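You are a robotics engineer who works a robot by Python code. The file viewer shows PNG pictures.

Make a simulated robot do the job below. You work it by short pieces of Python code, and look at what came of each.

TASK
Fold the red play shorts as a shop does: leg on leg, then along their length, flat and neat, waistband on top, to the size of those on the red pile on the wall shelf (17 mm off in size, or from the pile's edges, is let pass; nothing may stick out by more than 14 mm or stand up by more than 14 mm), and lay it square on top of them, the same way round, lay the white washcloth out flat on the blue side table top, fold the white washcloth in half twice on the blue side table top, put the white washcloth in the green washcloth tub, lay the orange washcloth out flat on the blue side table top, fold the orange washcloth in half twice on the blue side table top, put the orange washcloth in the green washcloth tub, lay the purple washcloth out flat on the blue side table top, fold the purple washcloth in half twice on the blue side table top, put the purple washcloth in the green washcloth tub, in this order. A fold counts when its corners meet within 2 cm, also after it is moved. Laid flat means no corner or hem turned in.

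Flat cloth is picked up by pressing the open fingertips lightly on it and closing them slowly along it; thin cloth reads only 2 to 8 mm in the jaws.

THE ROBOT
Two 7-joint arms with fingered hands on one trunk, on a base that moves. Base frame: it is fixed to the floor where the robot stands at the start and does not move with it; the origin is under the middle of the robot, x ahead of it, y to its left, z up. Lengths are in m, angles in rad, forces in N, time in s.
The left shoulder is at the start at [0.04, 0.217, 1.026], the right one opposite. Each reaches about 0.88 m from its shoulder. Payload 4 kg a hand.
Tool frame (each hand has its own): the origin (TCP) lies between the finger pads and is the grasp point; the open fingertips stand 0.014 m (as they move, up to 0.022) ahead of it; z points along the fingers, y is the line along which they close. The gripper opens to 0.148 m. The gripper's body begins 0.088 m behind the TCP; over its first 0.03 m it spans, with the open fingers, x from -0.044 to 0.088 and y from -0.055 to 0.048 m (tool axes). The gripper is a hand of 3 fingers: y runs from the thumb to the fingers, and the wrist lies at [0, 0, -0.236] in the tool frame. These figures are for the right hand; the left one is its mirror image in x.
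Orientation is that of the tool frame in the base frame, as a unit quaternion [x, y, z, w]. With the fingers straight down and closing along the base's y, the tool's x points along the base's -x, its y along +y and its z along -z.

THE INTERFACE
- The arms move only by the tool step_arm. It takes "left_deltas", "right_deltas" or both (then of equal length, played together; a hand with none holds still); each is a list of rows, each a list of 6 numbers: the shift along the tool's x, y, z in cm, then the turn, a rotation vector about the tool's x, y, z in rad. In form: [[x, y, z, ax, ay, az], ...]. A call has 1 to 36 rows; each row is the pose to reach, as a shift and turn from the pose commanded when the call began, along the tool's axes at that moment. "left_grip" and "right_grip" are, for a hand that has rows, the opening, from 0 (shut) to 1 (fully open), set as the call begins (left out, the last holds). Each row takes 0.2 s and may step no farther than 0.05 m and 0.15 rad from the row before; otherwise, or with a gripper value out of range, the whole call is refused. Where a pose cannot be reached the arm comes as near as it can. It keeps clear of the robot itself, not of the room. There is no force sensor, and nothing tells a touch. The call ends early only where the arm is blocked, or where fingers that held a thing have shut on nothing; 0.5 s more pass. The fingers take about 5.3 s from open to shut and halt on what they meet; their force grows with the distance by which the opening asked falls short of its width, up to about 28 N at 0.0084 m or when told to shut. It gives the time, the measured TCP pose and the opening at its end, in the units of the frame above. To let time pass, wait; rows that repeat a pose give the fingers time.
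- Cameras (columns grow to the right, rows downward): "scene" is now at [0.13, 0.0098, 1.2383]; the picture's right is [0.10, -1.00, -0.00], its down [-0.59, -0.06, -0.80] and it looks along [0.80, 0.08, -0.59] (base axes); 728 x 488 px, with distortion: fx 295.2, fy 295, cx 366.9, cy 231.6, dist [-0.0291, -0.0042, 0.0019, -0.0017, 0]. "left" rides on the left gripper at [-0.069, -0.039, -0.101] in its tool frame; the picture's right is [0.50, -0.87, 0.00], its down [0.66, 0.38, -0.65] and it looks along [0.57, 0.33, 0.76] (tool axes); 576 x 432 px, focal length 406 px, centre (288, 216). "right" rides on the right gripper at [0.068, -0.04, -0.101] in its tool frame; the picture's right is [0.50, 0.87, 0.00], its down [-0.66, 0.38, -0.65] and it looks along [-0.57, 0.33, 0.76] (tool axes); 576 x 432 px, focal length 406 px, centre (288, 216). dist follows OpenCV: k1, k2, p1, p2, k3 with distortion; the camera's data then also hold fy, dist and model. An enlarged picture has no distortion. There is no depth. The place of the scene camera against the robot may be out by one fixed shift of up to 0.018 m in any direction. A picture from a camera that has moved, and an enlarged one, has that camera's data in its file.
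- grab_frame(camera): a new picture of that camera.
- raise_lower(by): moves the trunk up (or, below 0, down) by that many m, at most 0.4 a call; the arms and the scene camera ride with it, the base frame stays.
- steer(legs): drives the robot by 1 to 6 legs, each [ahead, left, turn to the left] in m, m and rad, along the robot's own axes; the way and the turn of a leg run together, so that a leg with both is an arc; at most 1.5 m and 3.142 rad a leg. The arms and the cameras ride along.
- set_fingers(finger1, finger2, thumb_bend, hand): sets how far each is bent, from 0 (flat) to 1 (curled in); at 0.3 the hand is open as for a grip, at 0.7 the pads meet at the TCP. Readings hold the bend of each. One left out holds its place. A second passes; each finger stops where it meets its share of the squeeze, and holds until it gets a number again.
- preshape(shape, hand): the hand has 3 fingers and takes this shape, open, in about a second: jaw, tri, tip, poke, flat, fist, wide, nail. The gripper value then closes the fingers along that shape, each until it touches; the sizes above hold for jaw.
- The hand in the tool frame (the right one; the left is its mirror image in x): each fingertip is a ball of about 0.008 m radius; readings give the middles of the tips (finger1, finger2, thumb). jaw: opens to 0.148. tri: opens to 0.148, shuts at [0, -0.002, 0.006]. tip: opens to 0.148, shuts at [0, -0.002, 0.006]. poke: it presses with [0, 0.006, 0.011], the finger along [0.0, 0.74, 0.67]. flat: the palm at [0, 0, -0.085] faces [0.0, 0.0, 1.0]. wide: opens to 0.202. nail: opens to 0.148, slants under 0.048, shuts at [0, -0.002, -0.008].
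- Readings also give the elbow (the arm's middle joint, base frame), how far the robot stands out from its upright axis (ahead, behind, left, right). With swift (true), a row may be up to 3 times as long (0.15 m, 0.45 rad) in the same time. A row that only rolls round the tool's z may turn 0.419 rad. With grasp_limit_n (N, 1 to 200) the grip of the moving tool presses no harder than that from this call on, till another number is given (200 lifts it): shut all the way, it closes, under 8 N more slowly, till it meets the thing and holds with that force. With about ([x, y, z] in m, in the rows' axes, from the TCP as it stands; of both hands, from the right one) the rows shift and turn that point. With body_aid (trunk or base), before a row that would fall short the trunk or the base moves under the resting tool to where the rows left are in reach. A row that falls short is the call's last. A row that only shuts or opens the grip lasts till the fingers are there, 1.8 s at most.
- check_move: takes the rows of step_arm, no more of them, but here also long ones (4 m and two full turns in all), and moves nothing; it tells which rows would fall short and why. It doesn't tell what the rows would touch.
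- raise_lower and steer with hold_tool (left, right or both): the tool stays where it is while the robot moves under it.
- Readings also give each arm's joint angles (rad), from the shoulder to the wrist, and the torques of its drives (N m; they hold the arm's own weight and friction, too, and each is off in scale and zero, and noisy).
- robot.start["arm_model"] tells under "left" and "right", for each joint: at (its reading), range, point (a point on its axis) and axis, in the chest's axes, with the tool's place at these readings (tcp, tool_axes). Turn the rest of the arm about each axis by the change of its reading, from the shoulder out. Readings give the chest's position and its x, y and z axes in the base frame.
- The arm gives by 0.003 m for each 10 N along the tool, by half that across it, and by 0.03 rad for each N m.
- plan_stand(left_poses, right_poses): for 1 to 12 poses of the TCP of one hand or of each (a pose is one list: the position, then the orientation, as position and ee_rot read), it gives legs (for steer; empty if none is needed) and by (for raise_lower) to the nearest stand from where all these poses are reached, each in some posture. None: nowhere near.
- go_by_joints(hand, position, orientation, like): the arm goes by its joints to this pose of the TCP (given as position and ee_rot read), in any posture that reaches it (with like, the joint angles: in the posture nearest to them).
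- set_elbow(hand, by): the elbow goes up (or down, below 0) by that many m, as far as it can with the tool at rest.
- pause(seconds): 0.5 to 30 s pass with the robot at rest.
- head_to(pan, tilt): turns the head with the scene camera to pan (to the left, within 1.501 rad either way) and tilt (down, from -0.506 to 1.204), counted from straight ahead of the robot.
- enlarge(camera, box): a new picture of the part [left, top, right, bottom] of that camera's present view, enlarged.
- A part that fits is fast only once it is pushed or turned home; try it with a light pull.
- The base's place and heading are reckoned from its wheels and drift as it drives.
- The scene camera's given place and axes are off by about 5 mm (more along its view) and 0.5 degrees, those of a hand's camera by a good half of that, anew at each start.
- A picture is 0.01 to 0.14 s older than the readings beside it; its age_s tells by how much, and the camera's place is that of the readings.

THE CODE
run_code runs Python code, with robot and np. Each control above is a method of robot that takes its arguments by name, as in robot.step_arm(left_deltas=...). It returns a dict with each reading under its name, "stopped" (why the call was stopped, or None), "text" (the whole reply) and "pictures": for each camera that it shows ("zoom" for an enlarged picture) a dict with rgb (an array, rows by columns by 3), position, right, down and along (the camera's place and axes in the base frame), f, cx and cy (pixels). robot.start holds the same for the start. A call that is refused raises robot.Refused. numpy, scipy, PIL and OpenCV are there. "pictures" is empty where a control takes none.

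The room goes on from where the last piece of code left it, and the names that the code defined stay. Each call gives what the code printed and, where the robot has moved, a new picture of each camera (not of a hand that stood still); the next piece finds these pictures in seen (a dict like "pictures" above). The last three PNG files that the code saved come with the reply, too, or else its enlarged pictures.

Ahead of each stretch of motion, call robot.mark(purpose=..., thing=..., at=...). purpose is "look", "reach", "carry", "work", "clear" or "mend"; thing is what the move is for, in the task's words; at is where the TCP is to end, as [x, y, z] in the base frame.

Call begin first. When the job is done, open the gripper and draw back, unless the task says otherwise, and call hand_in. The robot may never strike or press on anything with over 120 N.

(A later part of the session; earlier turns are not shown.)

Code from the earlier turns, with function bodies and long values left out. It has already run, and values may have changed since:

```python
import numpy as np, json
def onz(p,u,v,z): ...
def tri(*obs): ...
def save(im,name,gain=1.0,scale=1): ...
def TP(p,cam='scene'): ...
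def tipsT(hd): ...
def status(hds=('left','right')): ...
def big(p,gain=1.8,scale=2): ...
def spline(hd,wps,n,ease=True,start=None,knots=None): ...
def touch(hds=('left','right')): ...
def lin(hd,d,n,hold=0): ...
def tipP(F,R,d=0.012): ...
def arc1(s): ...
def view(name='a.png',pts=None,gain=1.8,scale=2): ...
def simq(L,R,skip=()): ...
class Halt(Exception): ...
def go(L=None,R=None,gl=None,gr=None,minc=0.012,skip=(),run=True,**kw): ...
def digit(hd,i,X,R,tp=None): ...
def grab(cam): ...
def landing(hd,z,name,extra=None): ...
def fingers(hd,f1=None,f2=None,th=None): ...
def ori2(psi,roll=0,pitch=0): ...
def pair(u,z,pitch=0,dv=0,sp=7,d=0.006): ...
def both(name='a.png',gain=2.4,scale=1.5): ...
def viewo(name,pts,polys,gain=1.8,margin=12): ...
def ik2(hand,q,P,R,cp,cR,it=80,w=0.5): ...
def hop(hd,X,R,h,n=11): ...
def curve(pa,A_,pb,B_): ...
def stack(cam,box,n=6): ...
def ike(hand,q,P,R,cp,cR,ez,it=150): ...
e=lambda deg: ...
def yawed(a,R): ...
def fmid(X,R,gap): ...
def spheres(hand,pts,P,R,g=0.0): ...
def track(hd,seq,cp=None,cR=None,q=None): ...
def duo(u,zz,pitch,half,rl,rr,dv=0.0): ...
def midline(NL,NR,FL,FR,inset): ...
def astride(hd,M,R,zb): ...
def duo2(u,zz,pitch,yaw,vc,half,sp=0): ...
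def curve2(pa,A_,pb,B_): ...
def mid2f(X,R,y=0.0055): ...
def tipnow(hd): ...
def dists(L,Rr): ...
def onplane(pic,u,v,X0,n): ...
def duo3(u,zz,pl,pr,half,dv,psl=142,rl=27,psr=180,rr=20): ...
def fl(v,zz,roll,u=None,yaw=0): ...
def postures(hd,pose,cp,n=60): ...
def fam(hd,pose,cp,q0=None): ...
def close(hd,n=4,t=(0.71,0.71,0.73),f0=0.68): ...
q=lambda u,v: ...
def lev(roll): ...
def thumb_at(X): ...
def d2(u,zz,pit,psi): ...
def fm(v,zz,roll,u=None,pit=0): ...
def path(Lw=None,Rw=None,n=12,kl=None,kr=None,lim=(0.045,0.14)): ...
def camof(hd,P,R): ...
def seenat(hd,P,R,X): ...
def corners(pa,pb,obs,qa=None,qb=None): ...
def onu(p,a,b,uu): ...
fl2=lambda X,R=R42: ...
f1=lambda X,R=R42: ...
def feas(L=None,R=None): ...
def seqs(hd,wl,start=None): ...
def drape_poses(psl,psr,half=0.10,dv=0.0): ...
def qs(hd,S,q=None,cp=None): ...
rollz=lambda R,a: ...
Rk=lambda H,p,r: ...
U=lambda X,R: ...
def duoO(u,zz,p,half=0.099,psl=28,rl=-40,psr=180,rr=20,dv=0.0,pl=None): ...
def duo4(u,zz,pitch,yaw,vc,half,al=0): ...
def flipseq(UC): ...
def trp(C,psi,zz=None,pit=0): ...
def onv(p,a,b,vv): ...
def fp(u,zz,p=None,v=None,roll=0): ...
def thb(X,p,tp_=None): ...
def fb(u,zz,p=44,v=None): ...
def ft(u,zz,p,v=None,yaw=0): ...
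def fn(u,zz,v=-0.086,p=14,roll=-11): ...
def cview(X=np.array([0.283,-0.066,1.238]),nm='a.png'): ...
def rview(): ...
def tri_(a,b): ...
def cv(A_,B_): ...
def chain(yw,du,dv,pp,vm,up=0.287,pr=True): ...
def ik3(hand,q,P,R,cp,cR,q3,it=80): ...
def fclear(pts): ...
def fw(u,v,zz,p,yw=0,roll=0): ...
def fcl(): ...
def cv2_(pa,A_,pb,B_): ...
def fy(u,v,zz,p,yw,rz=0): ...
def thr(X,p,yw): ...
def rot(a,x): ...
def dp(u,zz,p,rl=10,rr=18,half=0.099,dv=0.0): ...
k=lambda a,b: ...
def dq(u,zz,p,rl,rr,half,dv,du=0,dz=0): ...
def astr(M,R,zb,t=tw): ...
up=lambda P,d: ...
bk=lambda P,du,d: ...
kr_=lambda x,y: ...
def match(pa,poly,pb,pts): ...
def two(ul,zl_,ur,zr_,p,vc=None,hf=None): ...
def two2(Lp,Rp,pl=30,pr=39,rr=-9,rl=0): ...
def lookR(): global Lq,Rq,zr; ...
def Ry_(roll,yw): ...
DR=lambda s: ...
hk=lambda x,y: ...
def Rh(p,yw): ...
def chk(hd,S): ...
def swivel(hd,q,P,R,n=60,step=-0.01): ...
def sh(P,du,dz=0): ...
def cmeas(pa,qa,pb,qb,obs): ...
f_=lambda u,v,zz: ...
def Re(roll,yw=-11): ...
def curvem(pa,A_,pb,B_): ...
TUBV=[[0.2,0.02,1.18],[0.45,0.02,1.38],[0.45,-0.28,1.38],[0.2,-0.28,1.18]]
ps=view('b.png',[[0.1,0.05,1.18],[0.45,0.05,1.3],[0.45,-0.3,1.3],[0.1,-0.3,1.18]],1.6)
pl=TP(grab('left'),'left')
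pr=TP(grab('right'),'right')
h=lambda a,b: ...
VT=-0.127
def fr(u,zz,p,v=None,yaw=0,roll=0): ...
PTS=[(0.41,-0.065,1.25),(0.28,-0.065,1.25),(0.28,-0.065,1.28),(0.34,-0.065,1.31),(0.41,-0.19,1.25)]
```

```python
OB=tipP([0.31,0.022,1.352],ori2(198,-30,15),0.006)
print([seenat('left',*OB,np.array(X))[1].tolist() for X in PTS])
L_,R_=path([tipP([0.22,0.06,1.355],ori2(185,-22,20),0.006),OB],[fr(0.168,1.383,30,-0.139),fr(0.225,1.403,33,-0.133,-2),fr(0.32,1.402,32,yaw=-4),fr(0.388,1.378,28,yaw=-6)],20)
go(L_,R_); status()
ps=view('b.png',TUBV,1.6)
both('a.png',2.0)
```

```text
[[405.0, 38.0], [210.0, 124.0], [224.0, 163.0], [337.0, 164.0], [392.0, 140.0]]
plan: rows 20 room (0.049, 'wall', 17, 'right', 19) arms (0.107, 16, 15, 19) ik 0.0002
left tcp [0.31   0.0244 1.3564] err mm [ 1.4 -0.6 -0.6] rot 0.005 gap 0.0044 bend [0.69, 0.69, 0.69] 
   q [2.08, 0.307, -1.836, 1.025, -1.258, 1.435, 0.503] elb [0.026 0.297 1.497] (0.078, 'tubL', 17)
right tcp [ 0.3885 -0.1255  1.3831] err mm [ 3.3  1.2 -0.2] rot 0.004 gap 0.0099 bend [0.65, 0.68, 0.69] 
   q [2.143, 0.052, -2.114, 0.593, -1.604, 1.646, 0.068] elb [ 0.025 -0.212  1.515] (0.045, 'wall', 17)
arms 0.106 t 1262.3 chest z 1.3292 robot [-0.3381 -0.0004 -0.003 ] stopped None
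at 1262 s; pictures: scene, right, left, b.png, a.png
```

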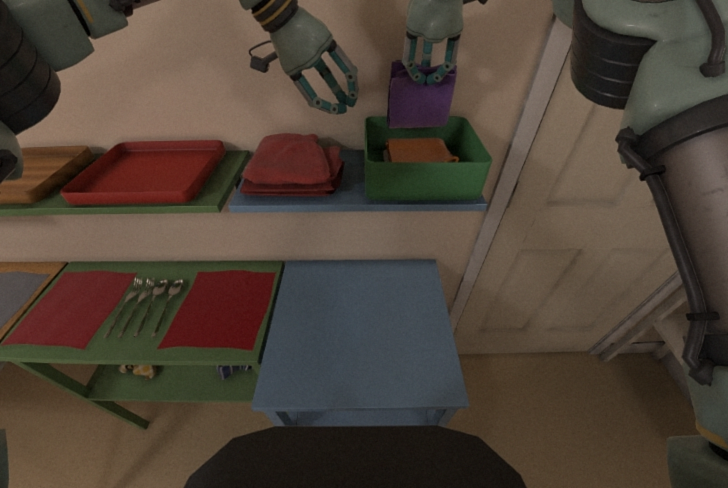

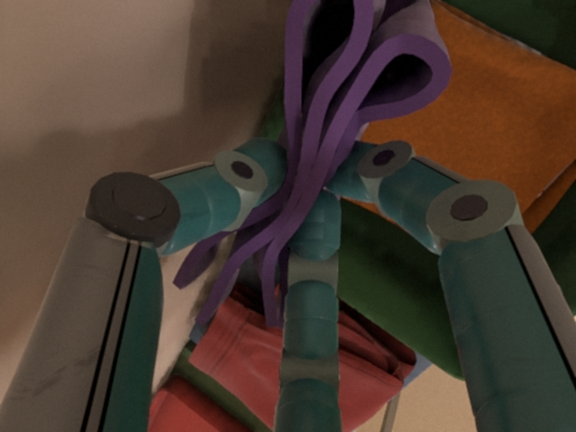

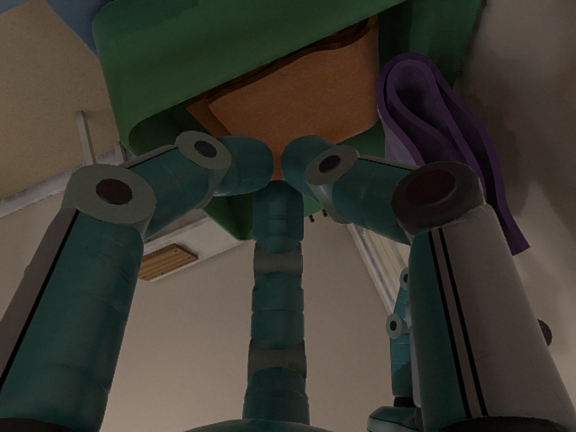

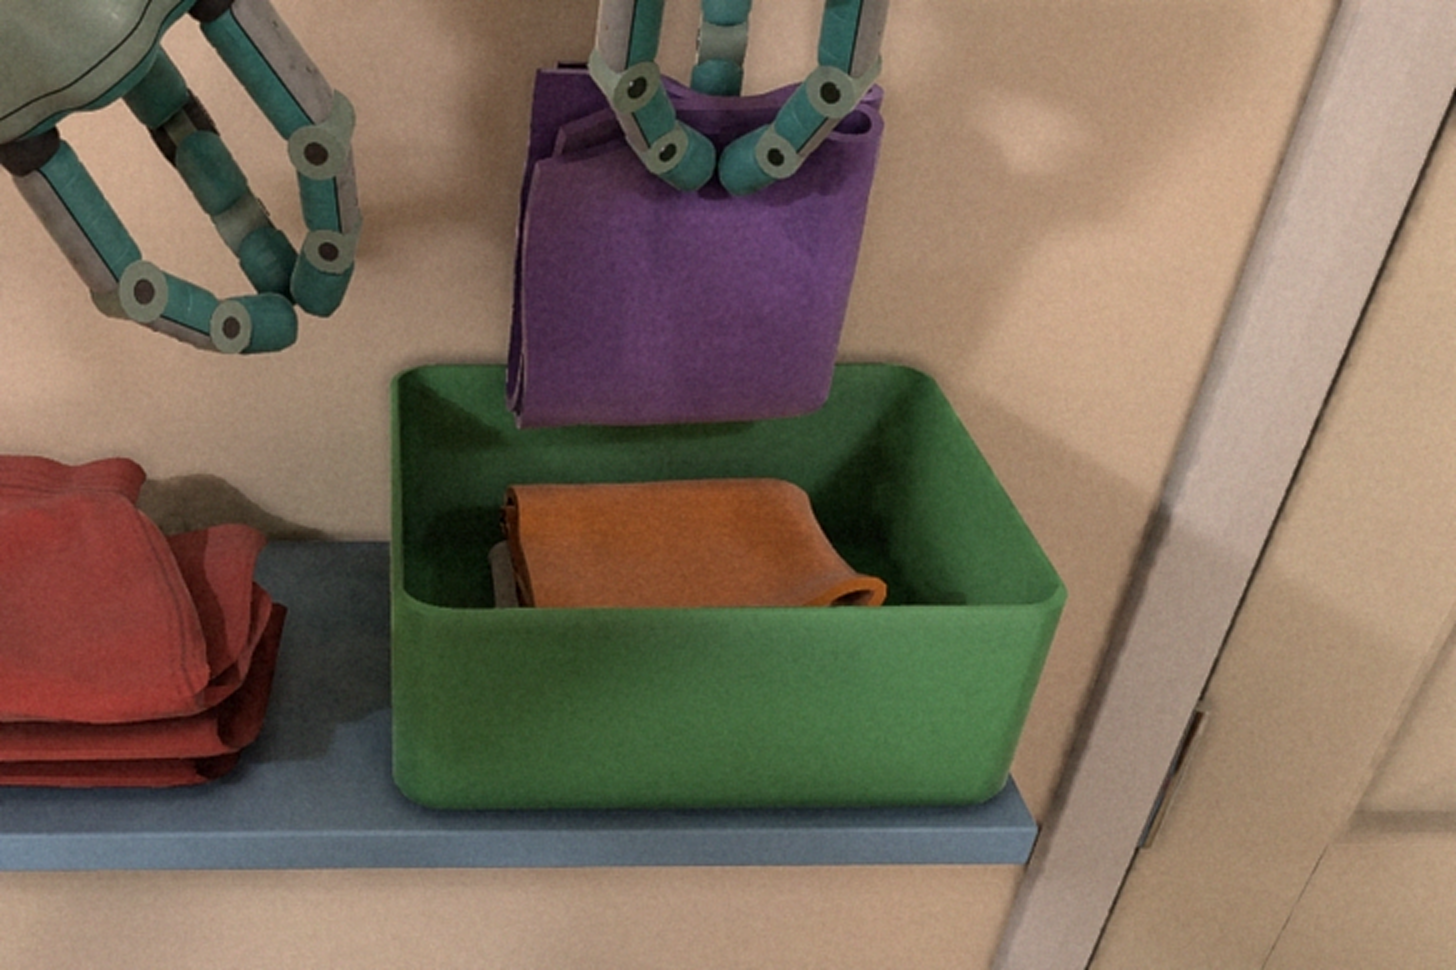

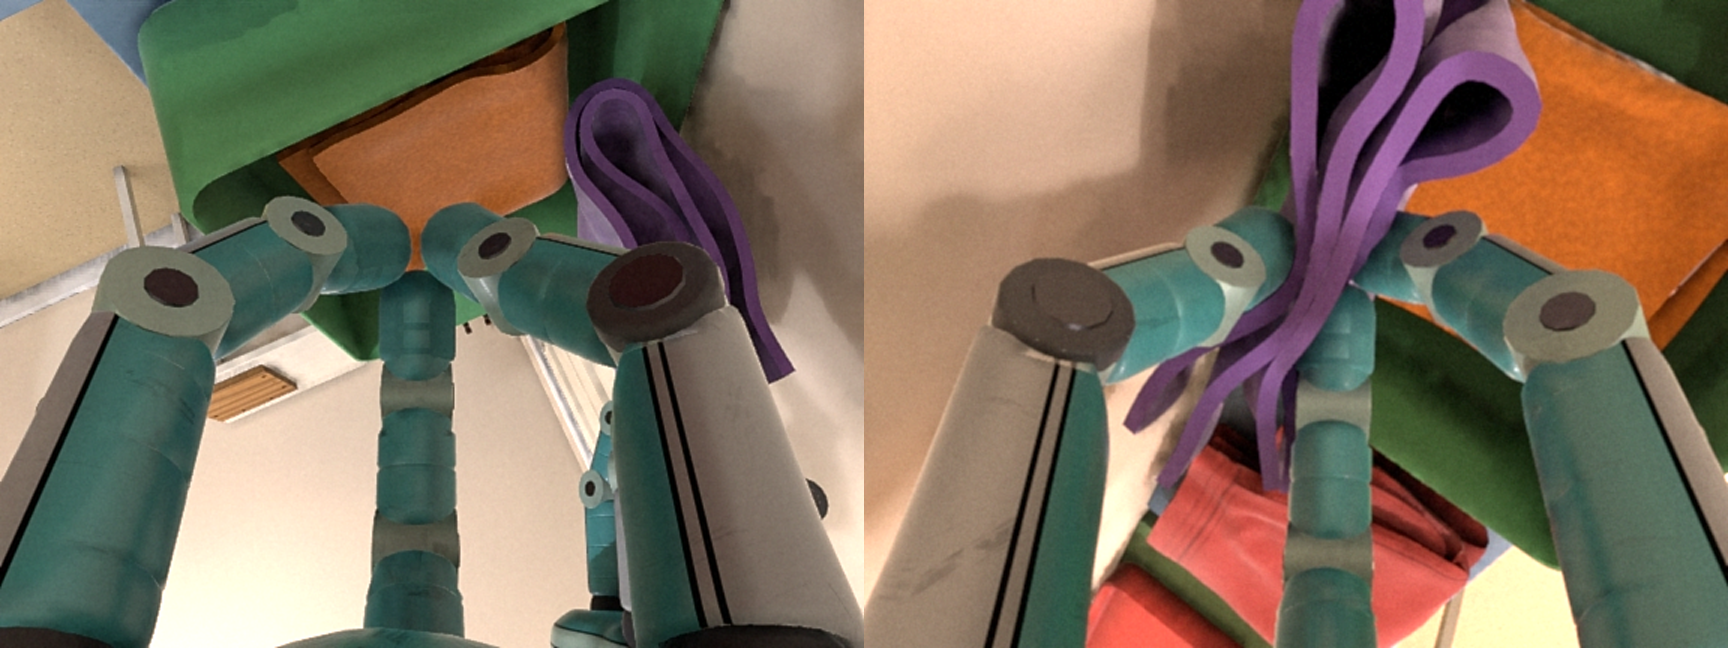

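```python
pl=TP(grab('left'),'left'); pr=TP(grab('right'),'right')
print('nose bottom left',tri((ps,*h(514,421)),(pl,*k(607,80))))
print('nose near side',[np.round(onv(pl,*k(*x),-0.062),4) for x in[(566,140),(607,80),(655,100),(730,190),(792,372)]])
print('orange nose',[np.round(onv(pl,*k(*x),-0.064),4) for x in[(566,40),(540,68),(500,72),(400,118),(315,152),(280,157)]])
print('right nose',[np.round(onu(ps,*h(822,410),u),4).tolist() for u in(0.38,0.39,0.40,0.41)])
print('orange right nose',[np.round(onz(ps,*h(800,485),z),4).tolist() for z in(1.24,1.25)],[np.round(onz(ps,*h(885,585),z),4).tolist() for z in(1.24,1.25)])
print(tipnow('right'))
```

```text
nose bottom left (array([ 0.4079, -0.0637,  1.2658]), [0.0008, 0.0008])
nose near side [array([ 0.3817, -0.062 ,  1.2853]), array([ 0.4072, -0.062 ,  1.2679]), array([ 0.4186, -0.062 ,  1.2849]), array([ 0.4232, -0.062 ,  1.331 ]), array([ 0.4075, -0.062 ,  1.3964])]
orange nose [array([ 0.4026, -0.064 ,  1.2406]), array([ 0.3877, -0.064 ,  1.2481]), array([ 0.3726, -0.064 ,  1.2418]), array([ 0.3272, -0.064 ,  1.2425]), array([ 0.2889, -0.064 ,  1.2408]), array([ 0.2742, -0.064 ,  1.2357])]
right nose [[0.38, -0.1821, 1.2814], [0.39, -0.185, 1.277], [0.4, -0.1879, 1.2726], [0.41, -0.1907, 1.2683]]
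orange right nose [[0.4006, -0.1848, 1.24], [0.3802, -0.1791, 1.25]] [[0.3175, -0.2012, 1.24], [0.2999, -0.1949, 1.25]]
[ 0.388 -0.127  1.378]
at 1262 s; pictures: none, as the robot has not moved
```

```python
_,R_=path(None,[fr(0.386,1.355,28,yaw=-5),fr(0.375,1.335,29,yaw=-4),fr(0.350,1.311,31,yaw=-2)],10)
go(None,R_); touch(['right'])
ps=view('b.png',TUBV,1.6)
both('a.png',2.0)
pl=TP(grab('left'),'left'); pr=TP(grab('right'),'right')
```

```text
plan: rows 10 room (0.049, 'wall', 17, 'right', 0) arms (0.088, 17, 15, 8) ik 0.0001
  right zc 1.3161 err [ 1.8 -0.2 -0.9] rot [-0.003  0.007  0.002] tips z [1.303  1.304  1.3155] gap 0.0099 tq [22.78, 0.12, 6.85, -4.88, -0.34]
at 1265 s; pictures: scene, right, b.png, a.png
```

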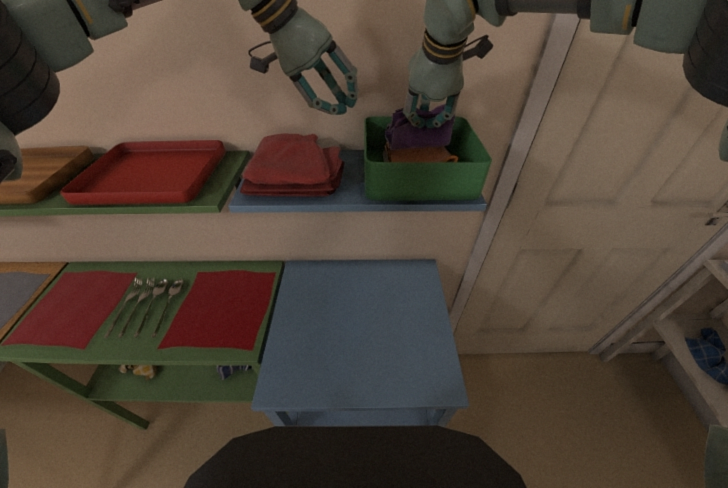

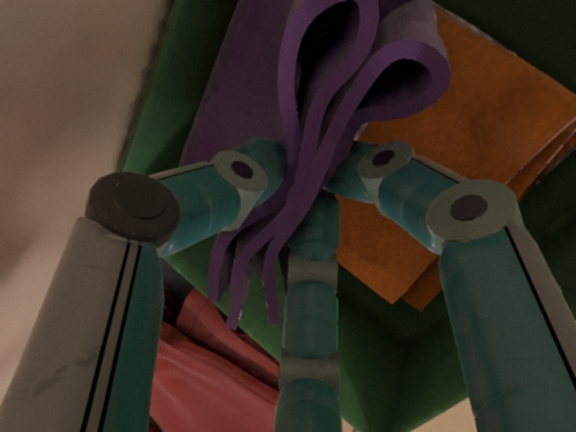

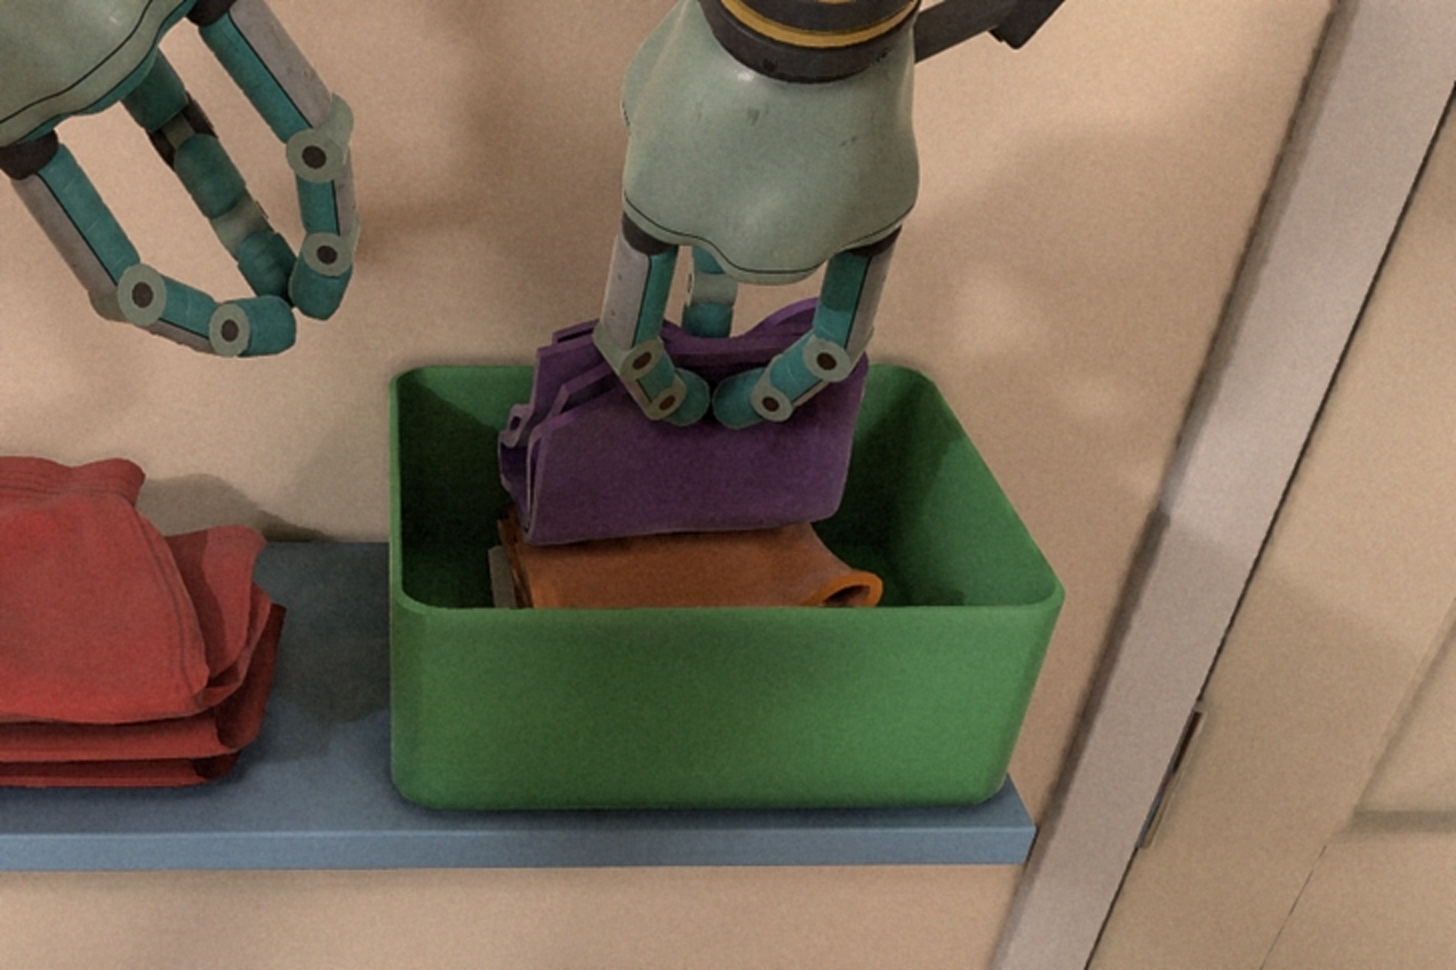

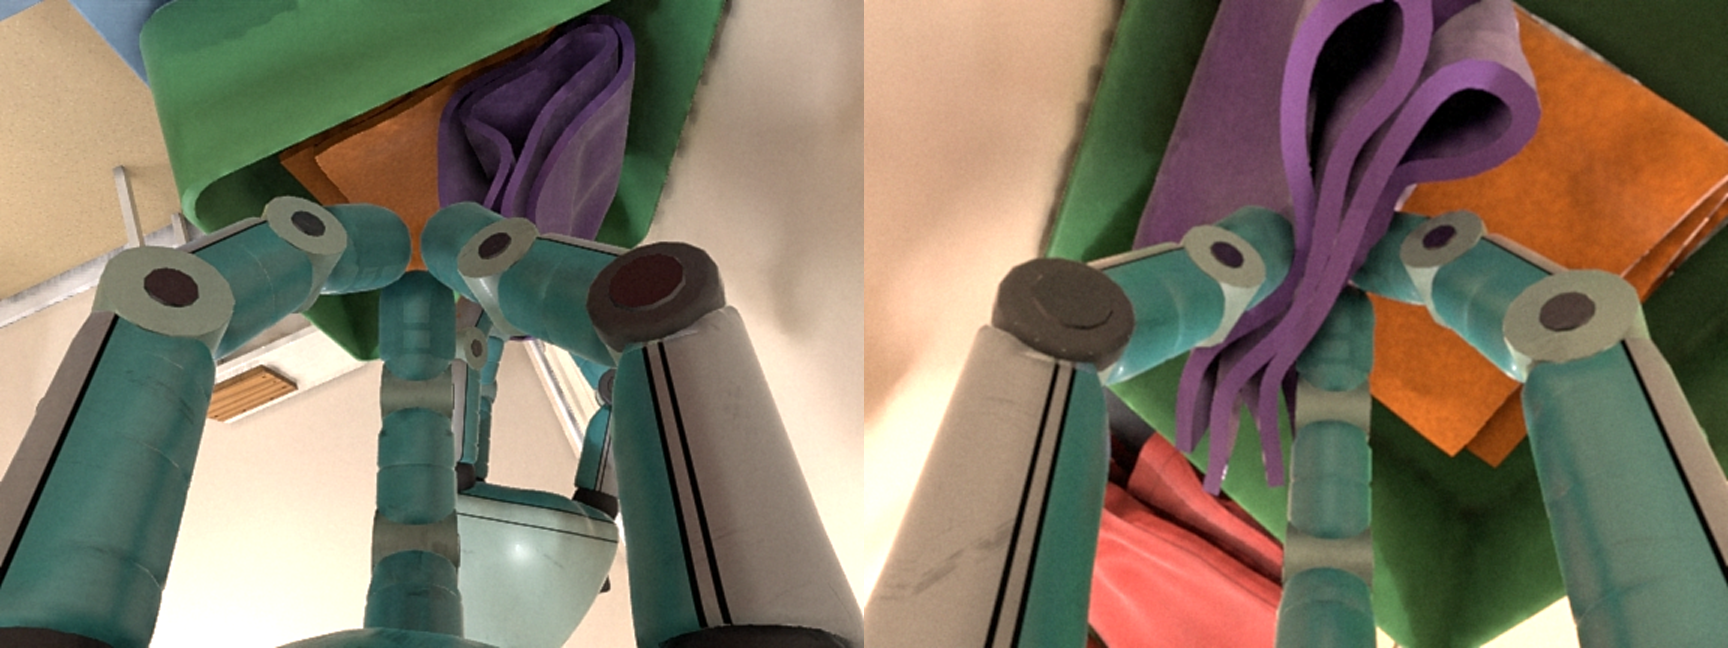

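```python
print('outer',[np.round(onv(pl,*k(*x),-0.062),4).tolist() for x in[(440,120),(455,90),(520,55),(570,25),(605,14),(630,35),(625,70),(560,150),(538,190)]])
print('inner',[np.round(onv(pl,*k(*x),-0.066),4).tolist() for x in[(505,170),(500,135),(465,105),(530,65),(590,28),(615,45),(600,75),(540,120),(520,180)]])
print(tipnow('right'))
z1=stack('left',[260,0,460,150],4); save(big(z1,2.6,2),'a.png')
```

```text
outer [[0.3414, -0.062, 1.2527], [0.3523, -0.062, 1.242], [0.3825, -0.062, 1.2392], [0.4063, -0.062, 1.2356], [0.4207, -0.062, 1.2378], [0.4244, -0.062, 1.2523], [0.4151, -0.062, 1.2665], [0.3777, -0.062, 1.2879], [0.3632, -0.062, 1.2999]]
inner [[0.3564, -0.066, 1.2838], [0.361, -0.066, 1.2681], [0.3539, -0.066, 1.2478], [0.3853, -0.066, 1.2426], [0.4144, -0.066, 1.2378], [0.4192, -0.066, 1.2507], [0.4076, -0.066, 1.2611], [0.3778, -0.066, 1.2692], [0.3598, -0.066, 1.2906]]
[ 0.35  -0.127  1.311]
at 1265 s; pictures: a.png
```

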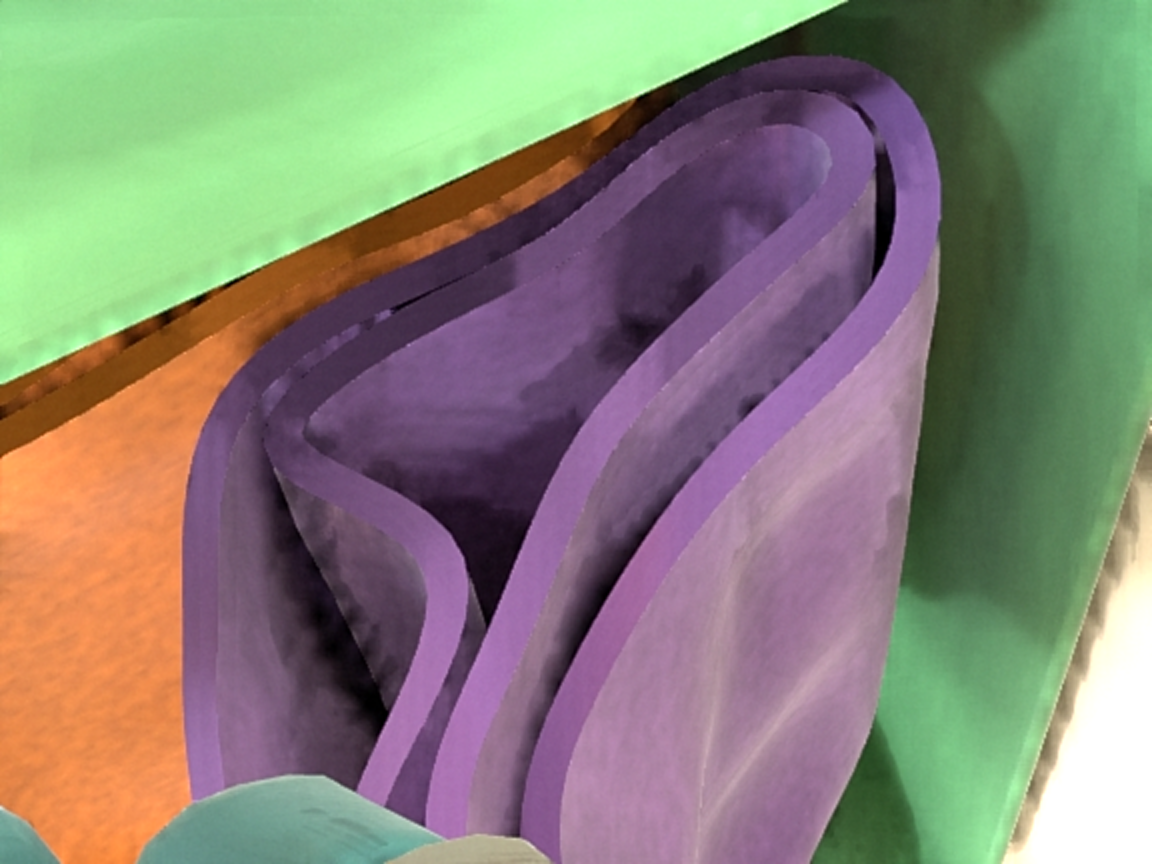

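```python
_,R_=path(None,[fr(0.328,1.294,31,yaw=-1),fr(0.309,1.280,30,yaw=0)],7)
go(None,R_,minc=0.0); touch(['right'])
ps=view('b.png',TUBV,1.6)
both('a.png',2.0)
pl=TP(grab('left'),'left'); pr=TP(grab('right'),'right')
z1=stack('left',[180,0,460,210],4); save(big(z1,2.6,2),'c.png')
```

```text
plan: rows 7 room (0.03, 'tubF', 16, 'right', 6) arms (0.088, 17, 15, 0) ik 0.0001
  right zc 1.2852 err [ 1.9 -0.5 -1.1] rot [-0.005  0.002  0.002] tips z [1.2703 1.273  1.2842] gap 0.0101 tq [21.01, 0.04, 7.94, -4.96, -0.28]
at 1267 s; pictures: scene, right, b.png, a.png, c.png
```

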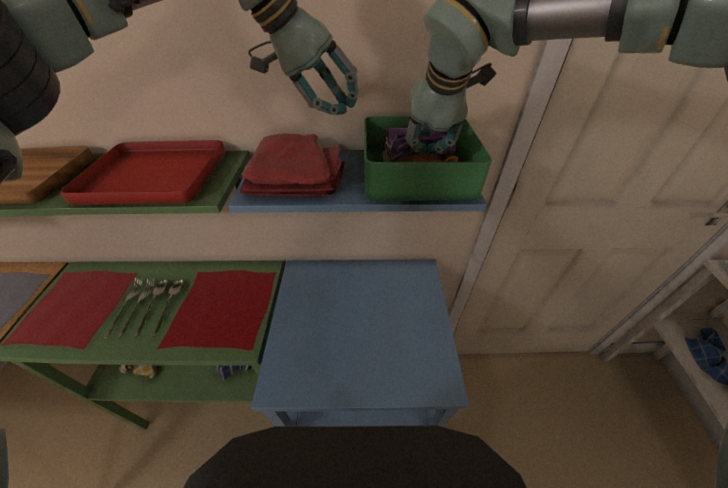

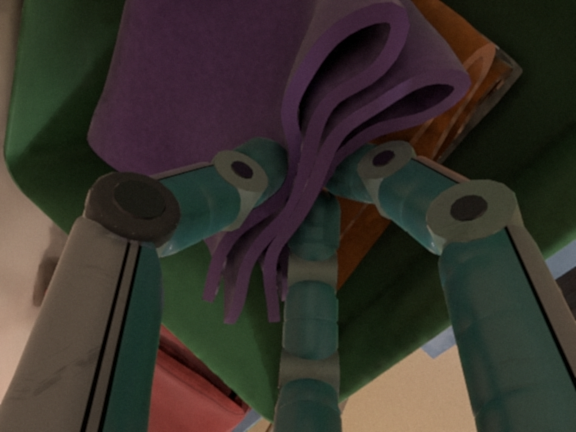

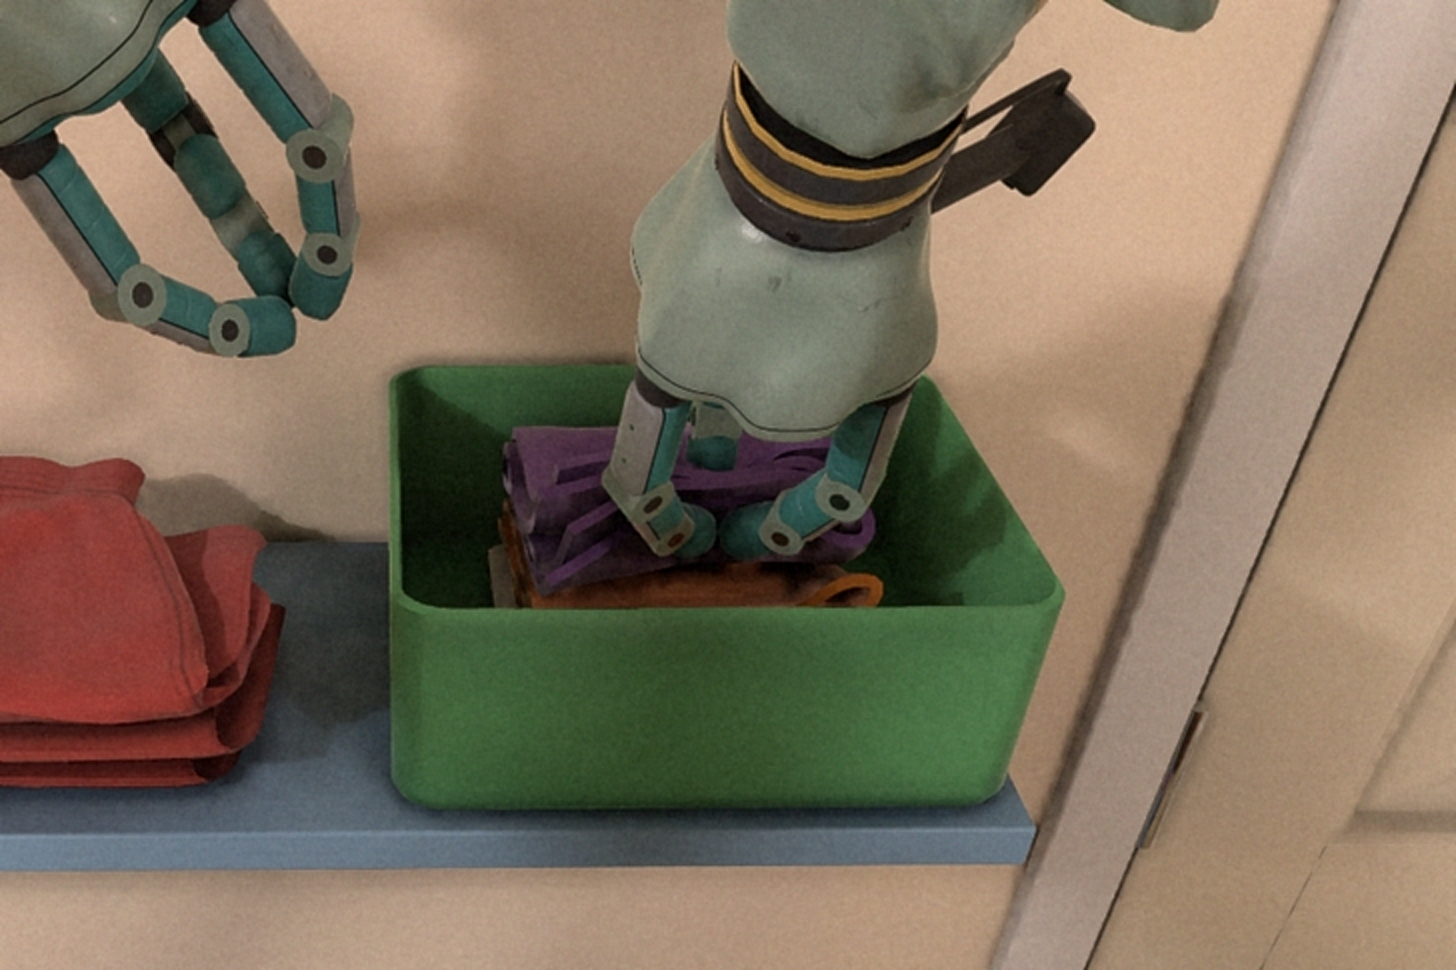

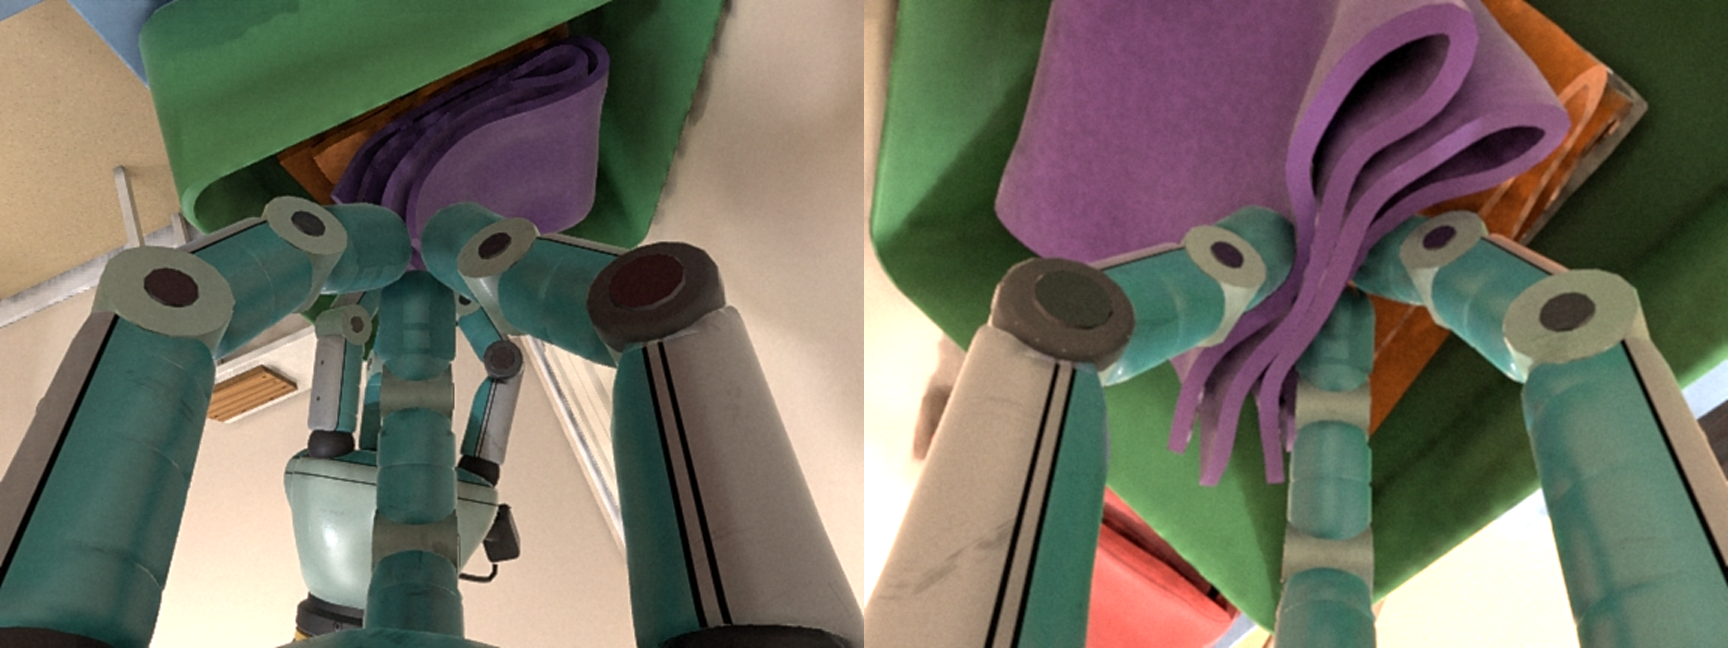

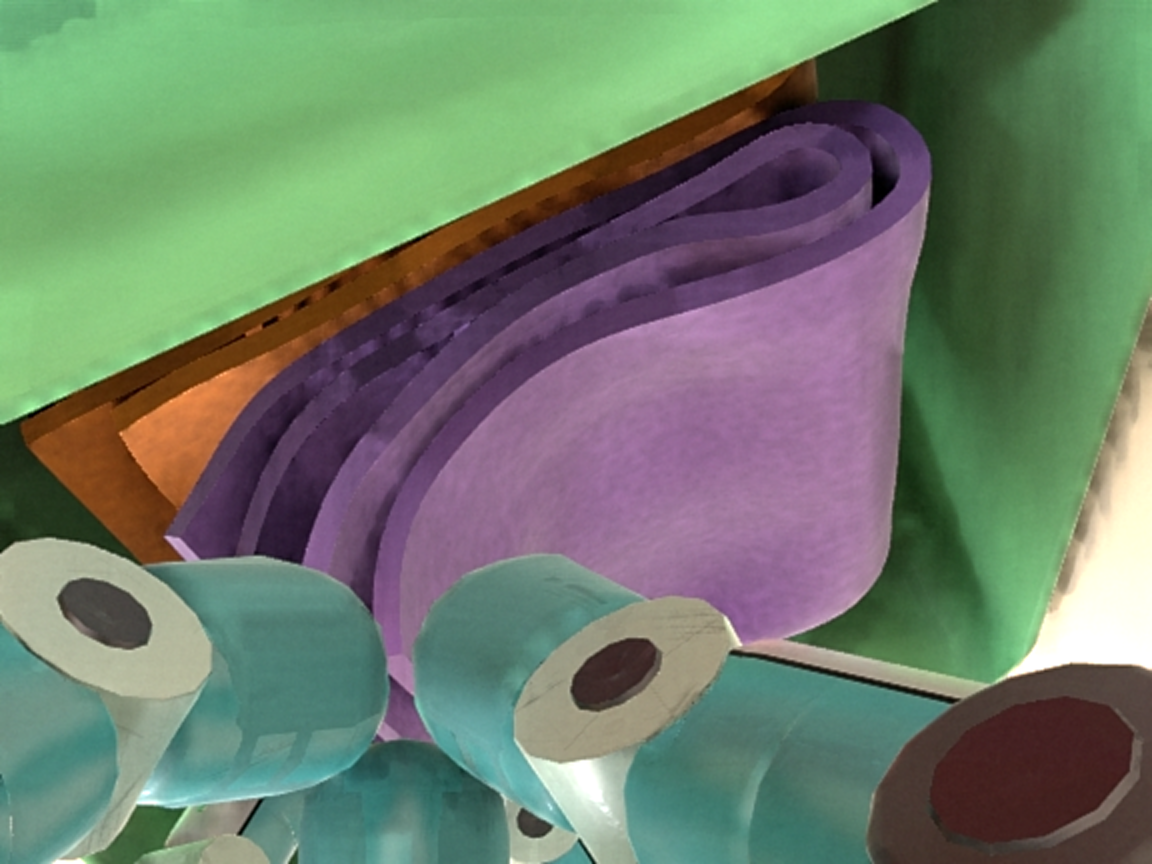

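```python
def arc(pts,v):
    X=np.array([onv(z1,*h(*x),v) for x in pts]); return np.round(X[:,[0,2]],4).tolist(), round(float(np.linalg.norm(np.diff(X,axis=0),axis=1).sum()),4)
print('L1',arc([(640,195),(500,255),(380,320),(270,395),(215,465),(172,535)],-0.064))
print('L4',arc([(915,170),(880,222),(760,268),(620,318),(500,390),(425,470),(390,560),(395,660)],-0.068))
print('corners')
for nm,a,b in[('L4',(555,472),(1178,451)),('L3',(541,494),(1209,485)),('L2',(558,562),(1275,484)),('L1',(545,592),(1288,449))]:
    print(nm,tri((ps,*h(*a)),(pr,*kr_(*b))))
print('L1 corner',tri((ps,*h(545,592)),(z1,*h(173,537))))
print('orange L4',np.round(onz(z1,*h(120,435),1.2375),4),'L3',np.round(onz(z1,*h(28,440),1.231),4))
for pose in [(0.300,1.272,36),(0.297,1.268,38),(0.297,1.268,44),(0.300,1.270,48)]:
    P,R=fr(*pose)
    # finger back points
    out=[]
    for zz,w in[(-0.01,0.02),(-0.02,0.027),(-0.035,0.033),(-0.05,0.04),(-0.09,0.048)]:
        X=P+R@np.array([0,w,zz]); out.append(np.round(X[[0,2]],3).tolist())
    print(pose,out)
```

```text
L1 ([[0.3739, 1.2417], [0.3511, 1.2413], [0.3306, 1.2433], [0.3108, 1.2477], [0.2992, 1.2553], [0.2894, 1.2636]], 0.0903)
L4 ([[0.4125, 1.2546], [0.404, 1.2606], [0.3853, 1.2594], [0.3636, 1.2575], [0.3428, 1.2606], [0.3277, 1.2682], [0.3176, 1.28], [0.3127, 1.2954]], 0.1205)
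corners
L4 (array([ 0.3086, -0.0706,  1.2914]), [0.0008, 0.0008])
L3 (array([ 0.2972, -0.0651,  1.2885]), [0.0005, 0.0005])
L2 (array([ 0.2825, -0.0691,  1.2727]), [0.0034, 0.0034])
L1 (array([ 0.2863, -0.0665,  1.2577]), [0.0022, 0.0022])
L1 corner (array([ 0.2877, -0.0695,  1.2572]), [0.0025, 0.0025])
orange L4 [ 0.2863 -0.071   1.2375] L3 [ 0.2722 -0.0712  1.231 ]
(0.3, 1.272, 36) [[0.274, 1.273], [0.263, 1.277], [0.249, 1.286], [0.235, 1.294], [0.205, 1.321]]
(0.297, 1.268, 38) [[0.271, 1.268], [0.26, 1.272], [0.246, 1.28], [0.231, 1.288], [0.2, 1.314]]
(0.297, 1.268, 44) [[0.271, 1.266], [0.26, 1.268], [0.245, 1.275], [0.229, 1.28], [0.196, 1.304]]
(0.3, 1.27, 48) [[0.275, 1.266], [0.263, 1.267], [0.247, 1.273], [0.232, 1.278], [0.197, 1.299]]
at 1267 s; pictures: none, as the robot has not moved
```

```python
def rimgap(P,R):
    out=[]
    for ur in(0.243,0.247):
        d=np.array([ur,P[1],1.274])-P; b=-(d@R[:,2]); w=d@R[:,1]
        out.append(w-np.interp(b,[-0.014,0,0.035,0.05,0.09,0.14],[0.008,0.016,0.033,0.038,0.048,0.05]))
    return round(float(min(out)),4)
_,R_=path(None,[fr(0.3045,1.283,44),fr(0.3015,1.2875,58)],7)
print([rimgap(*s) for s in R_])
go(None,R_,minc=-0.01); touch(['right'])
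ps=view('b.png',TUBV,1.6)
both('a.png',2.0)
pl=TP(grab('left'),'left'); pr=TP(grab('right'),'right')
z1=stack('left',[180,0,460,210],4); save(big(z1,2.6,2),'c.png')
```

```text
[0.0295, 0.0252, 0.0205, 0.0162, 0.0122, 0.0092, 0.0083]
plan: rows 7 room (0.009, 'tubF', 16, 'right', 6) arms (0.095, 17, 15, 0) ik 0.0001
  right zc 1.2907 err [ 1.3 -0.2 -1. ] rot [-0.001  0.002  0.   ] tips z [1.2777 1.2772 1.2964] gap 0.0099 tq [19.1, -0.73, 7.65, -4.15, -0.81]
at 1269 s; pictures: scene, right, b.png, a.png, c.png
```

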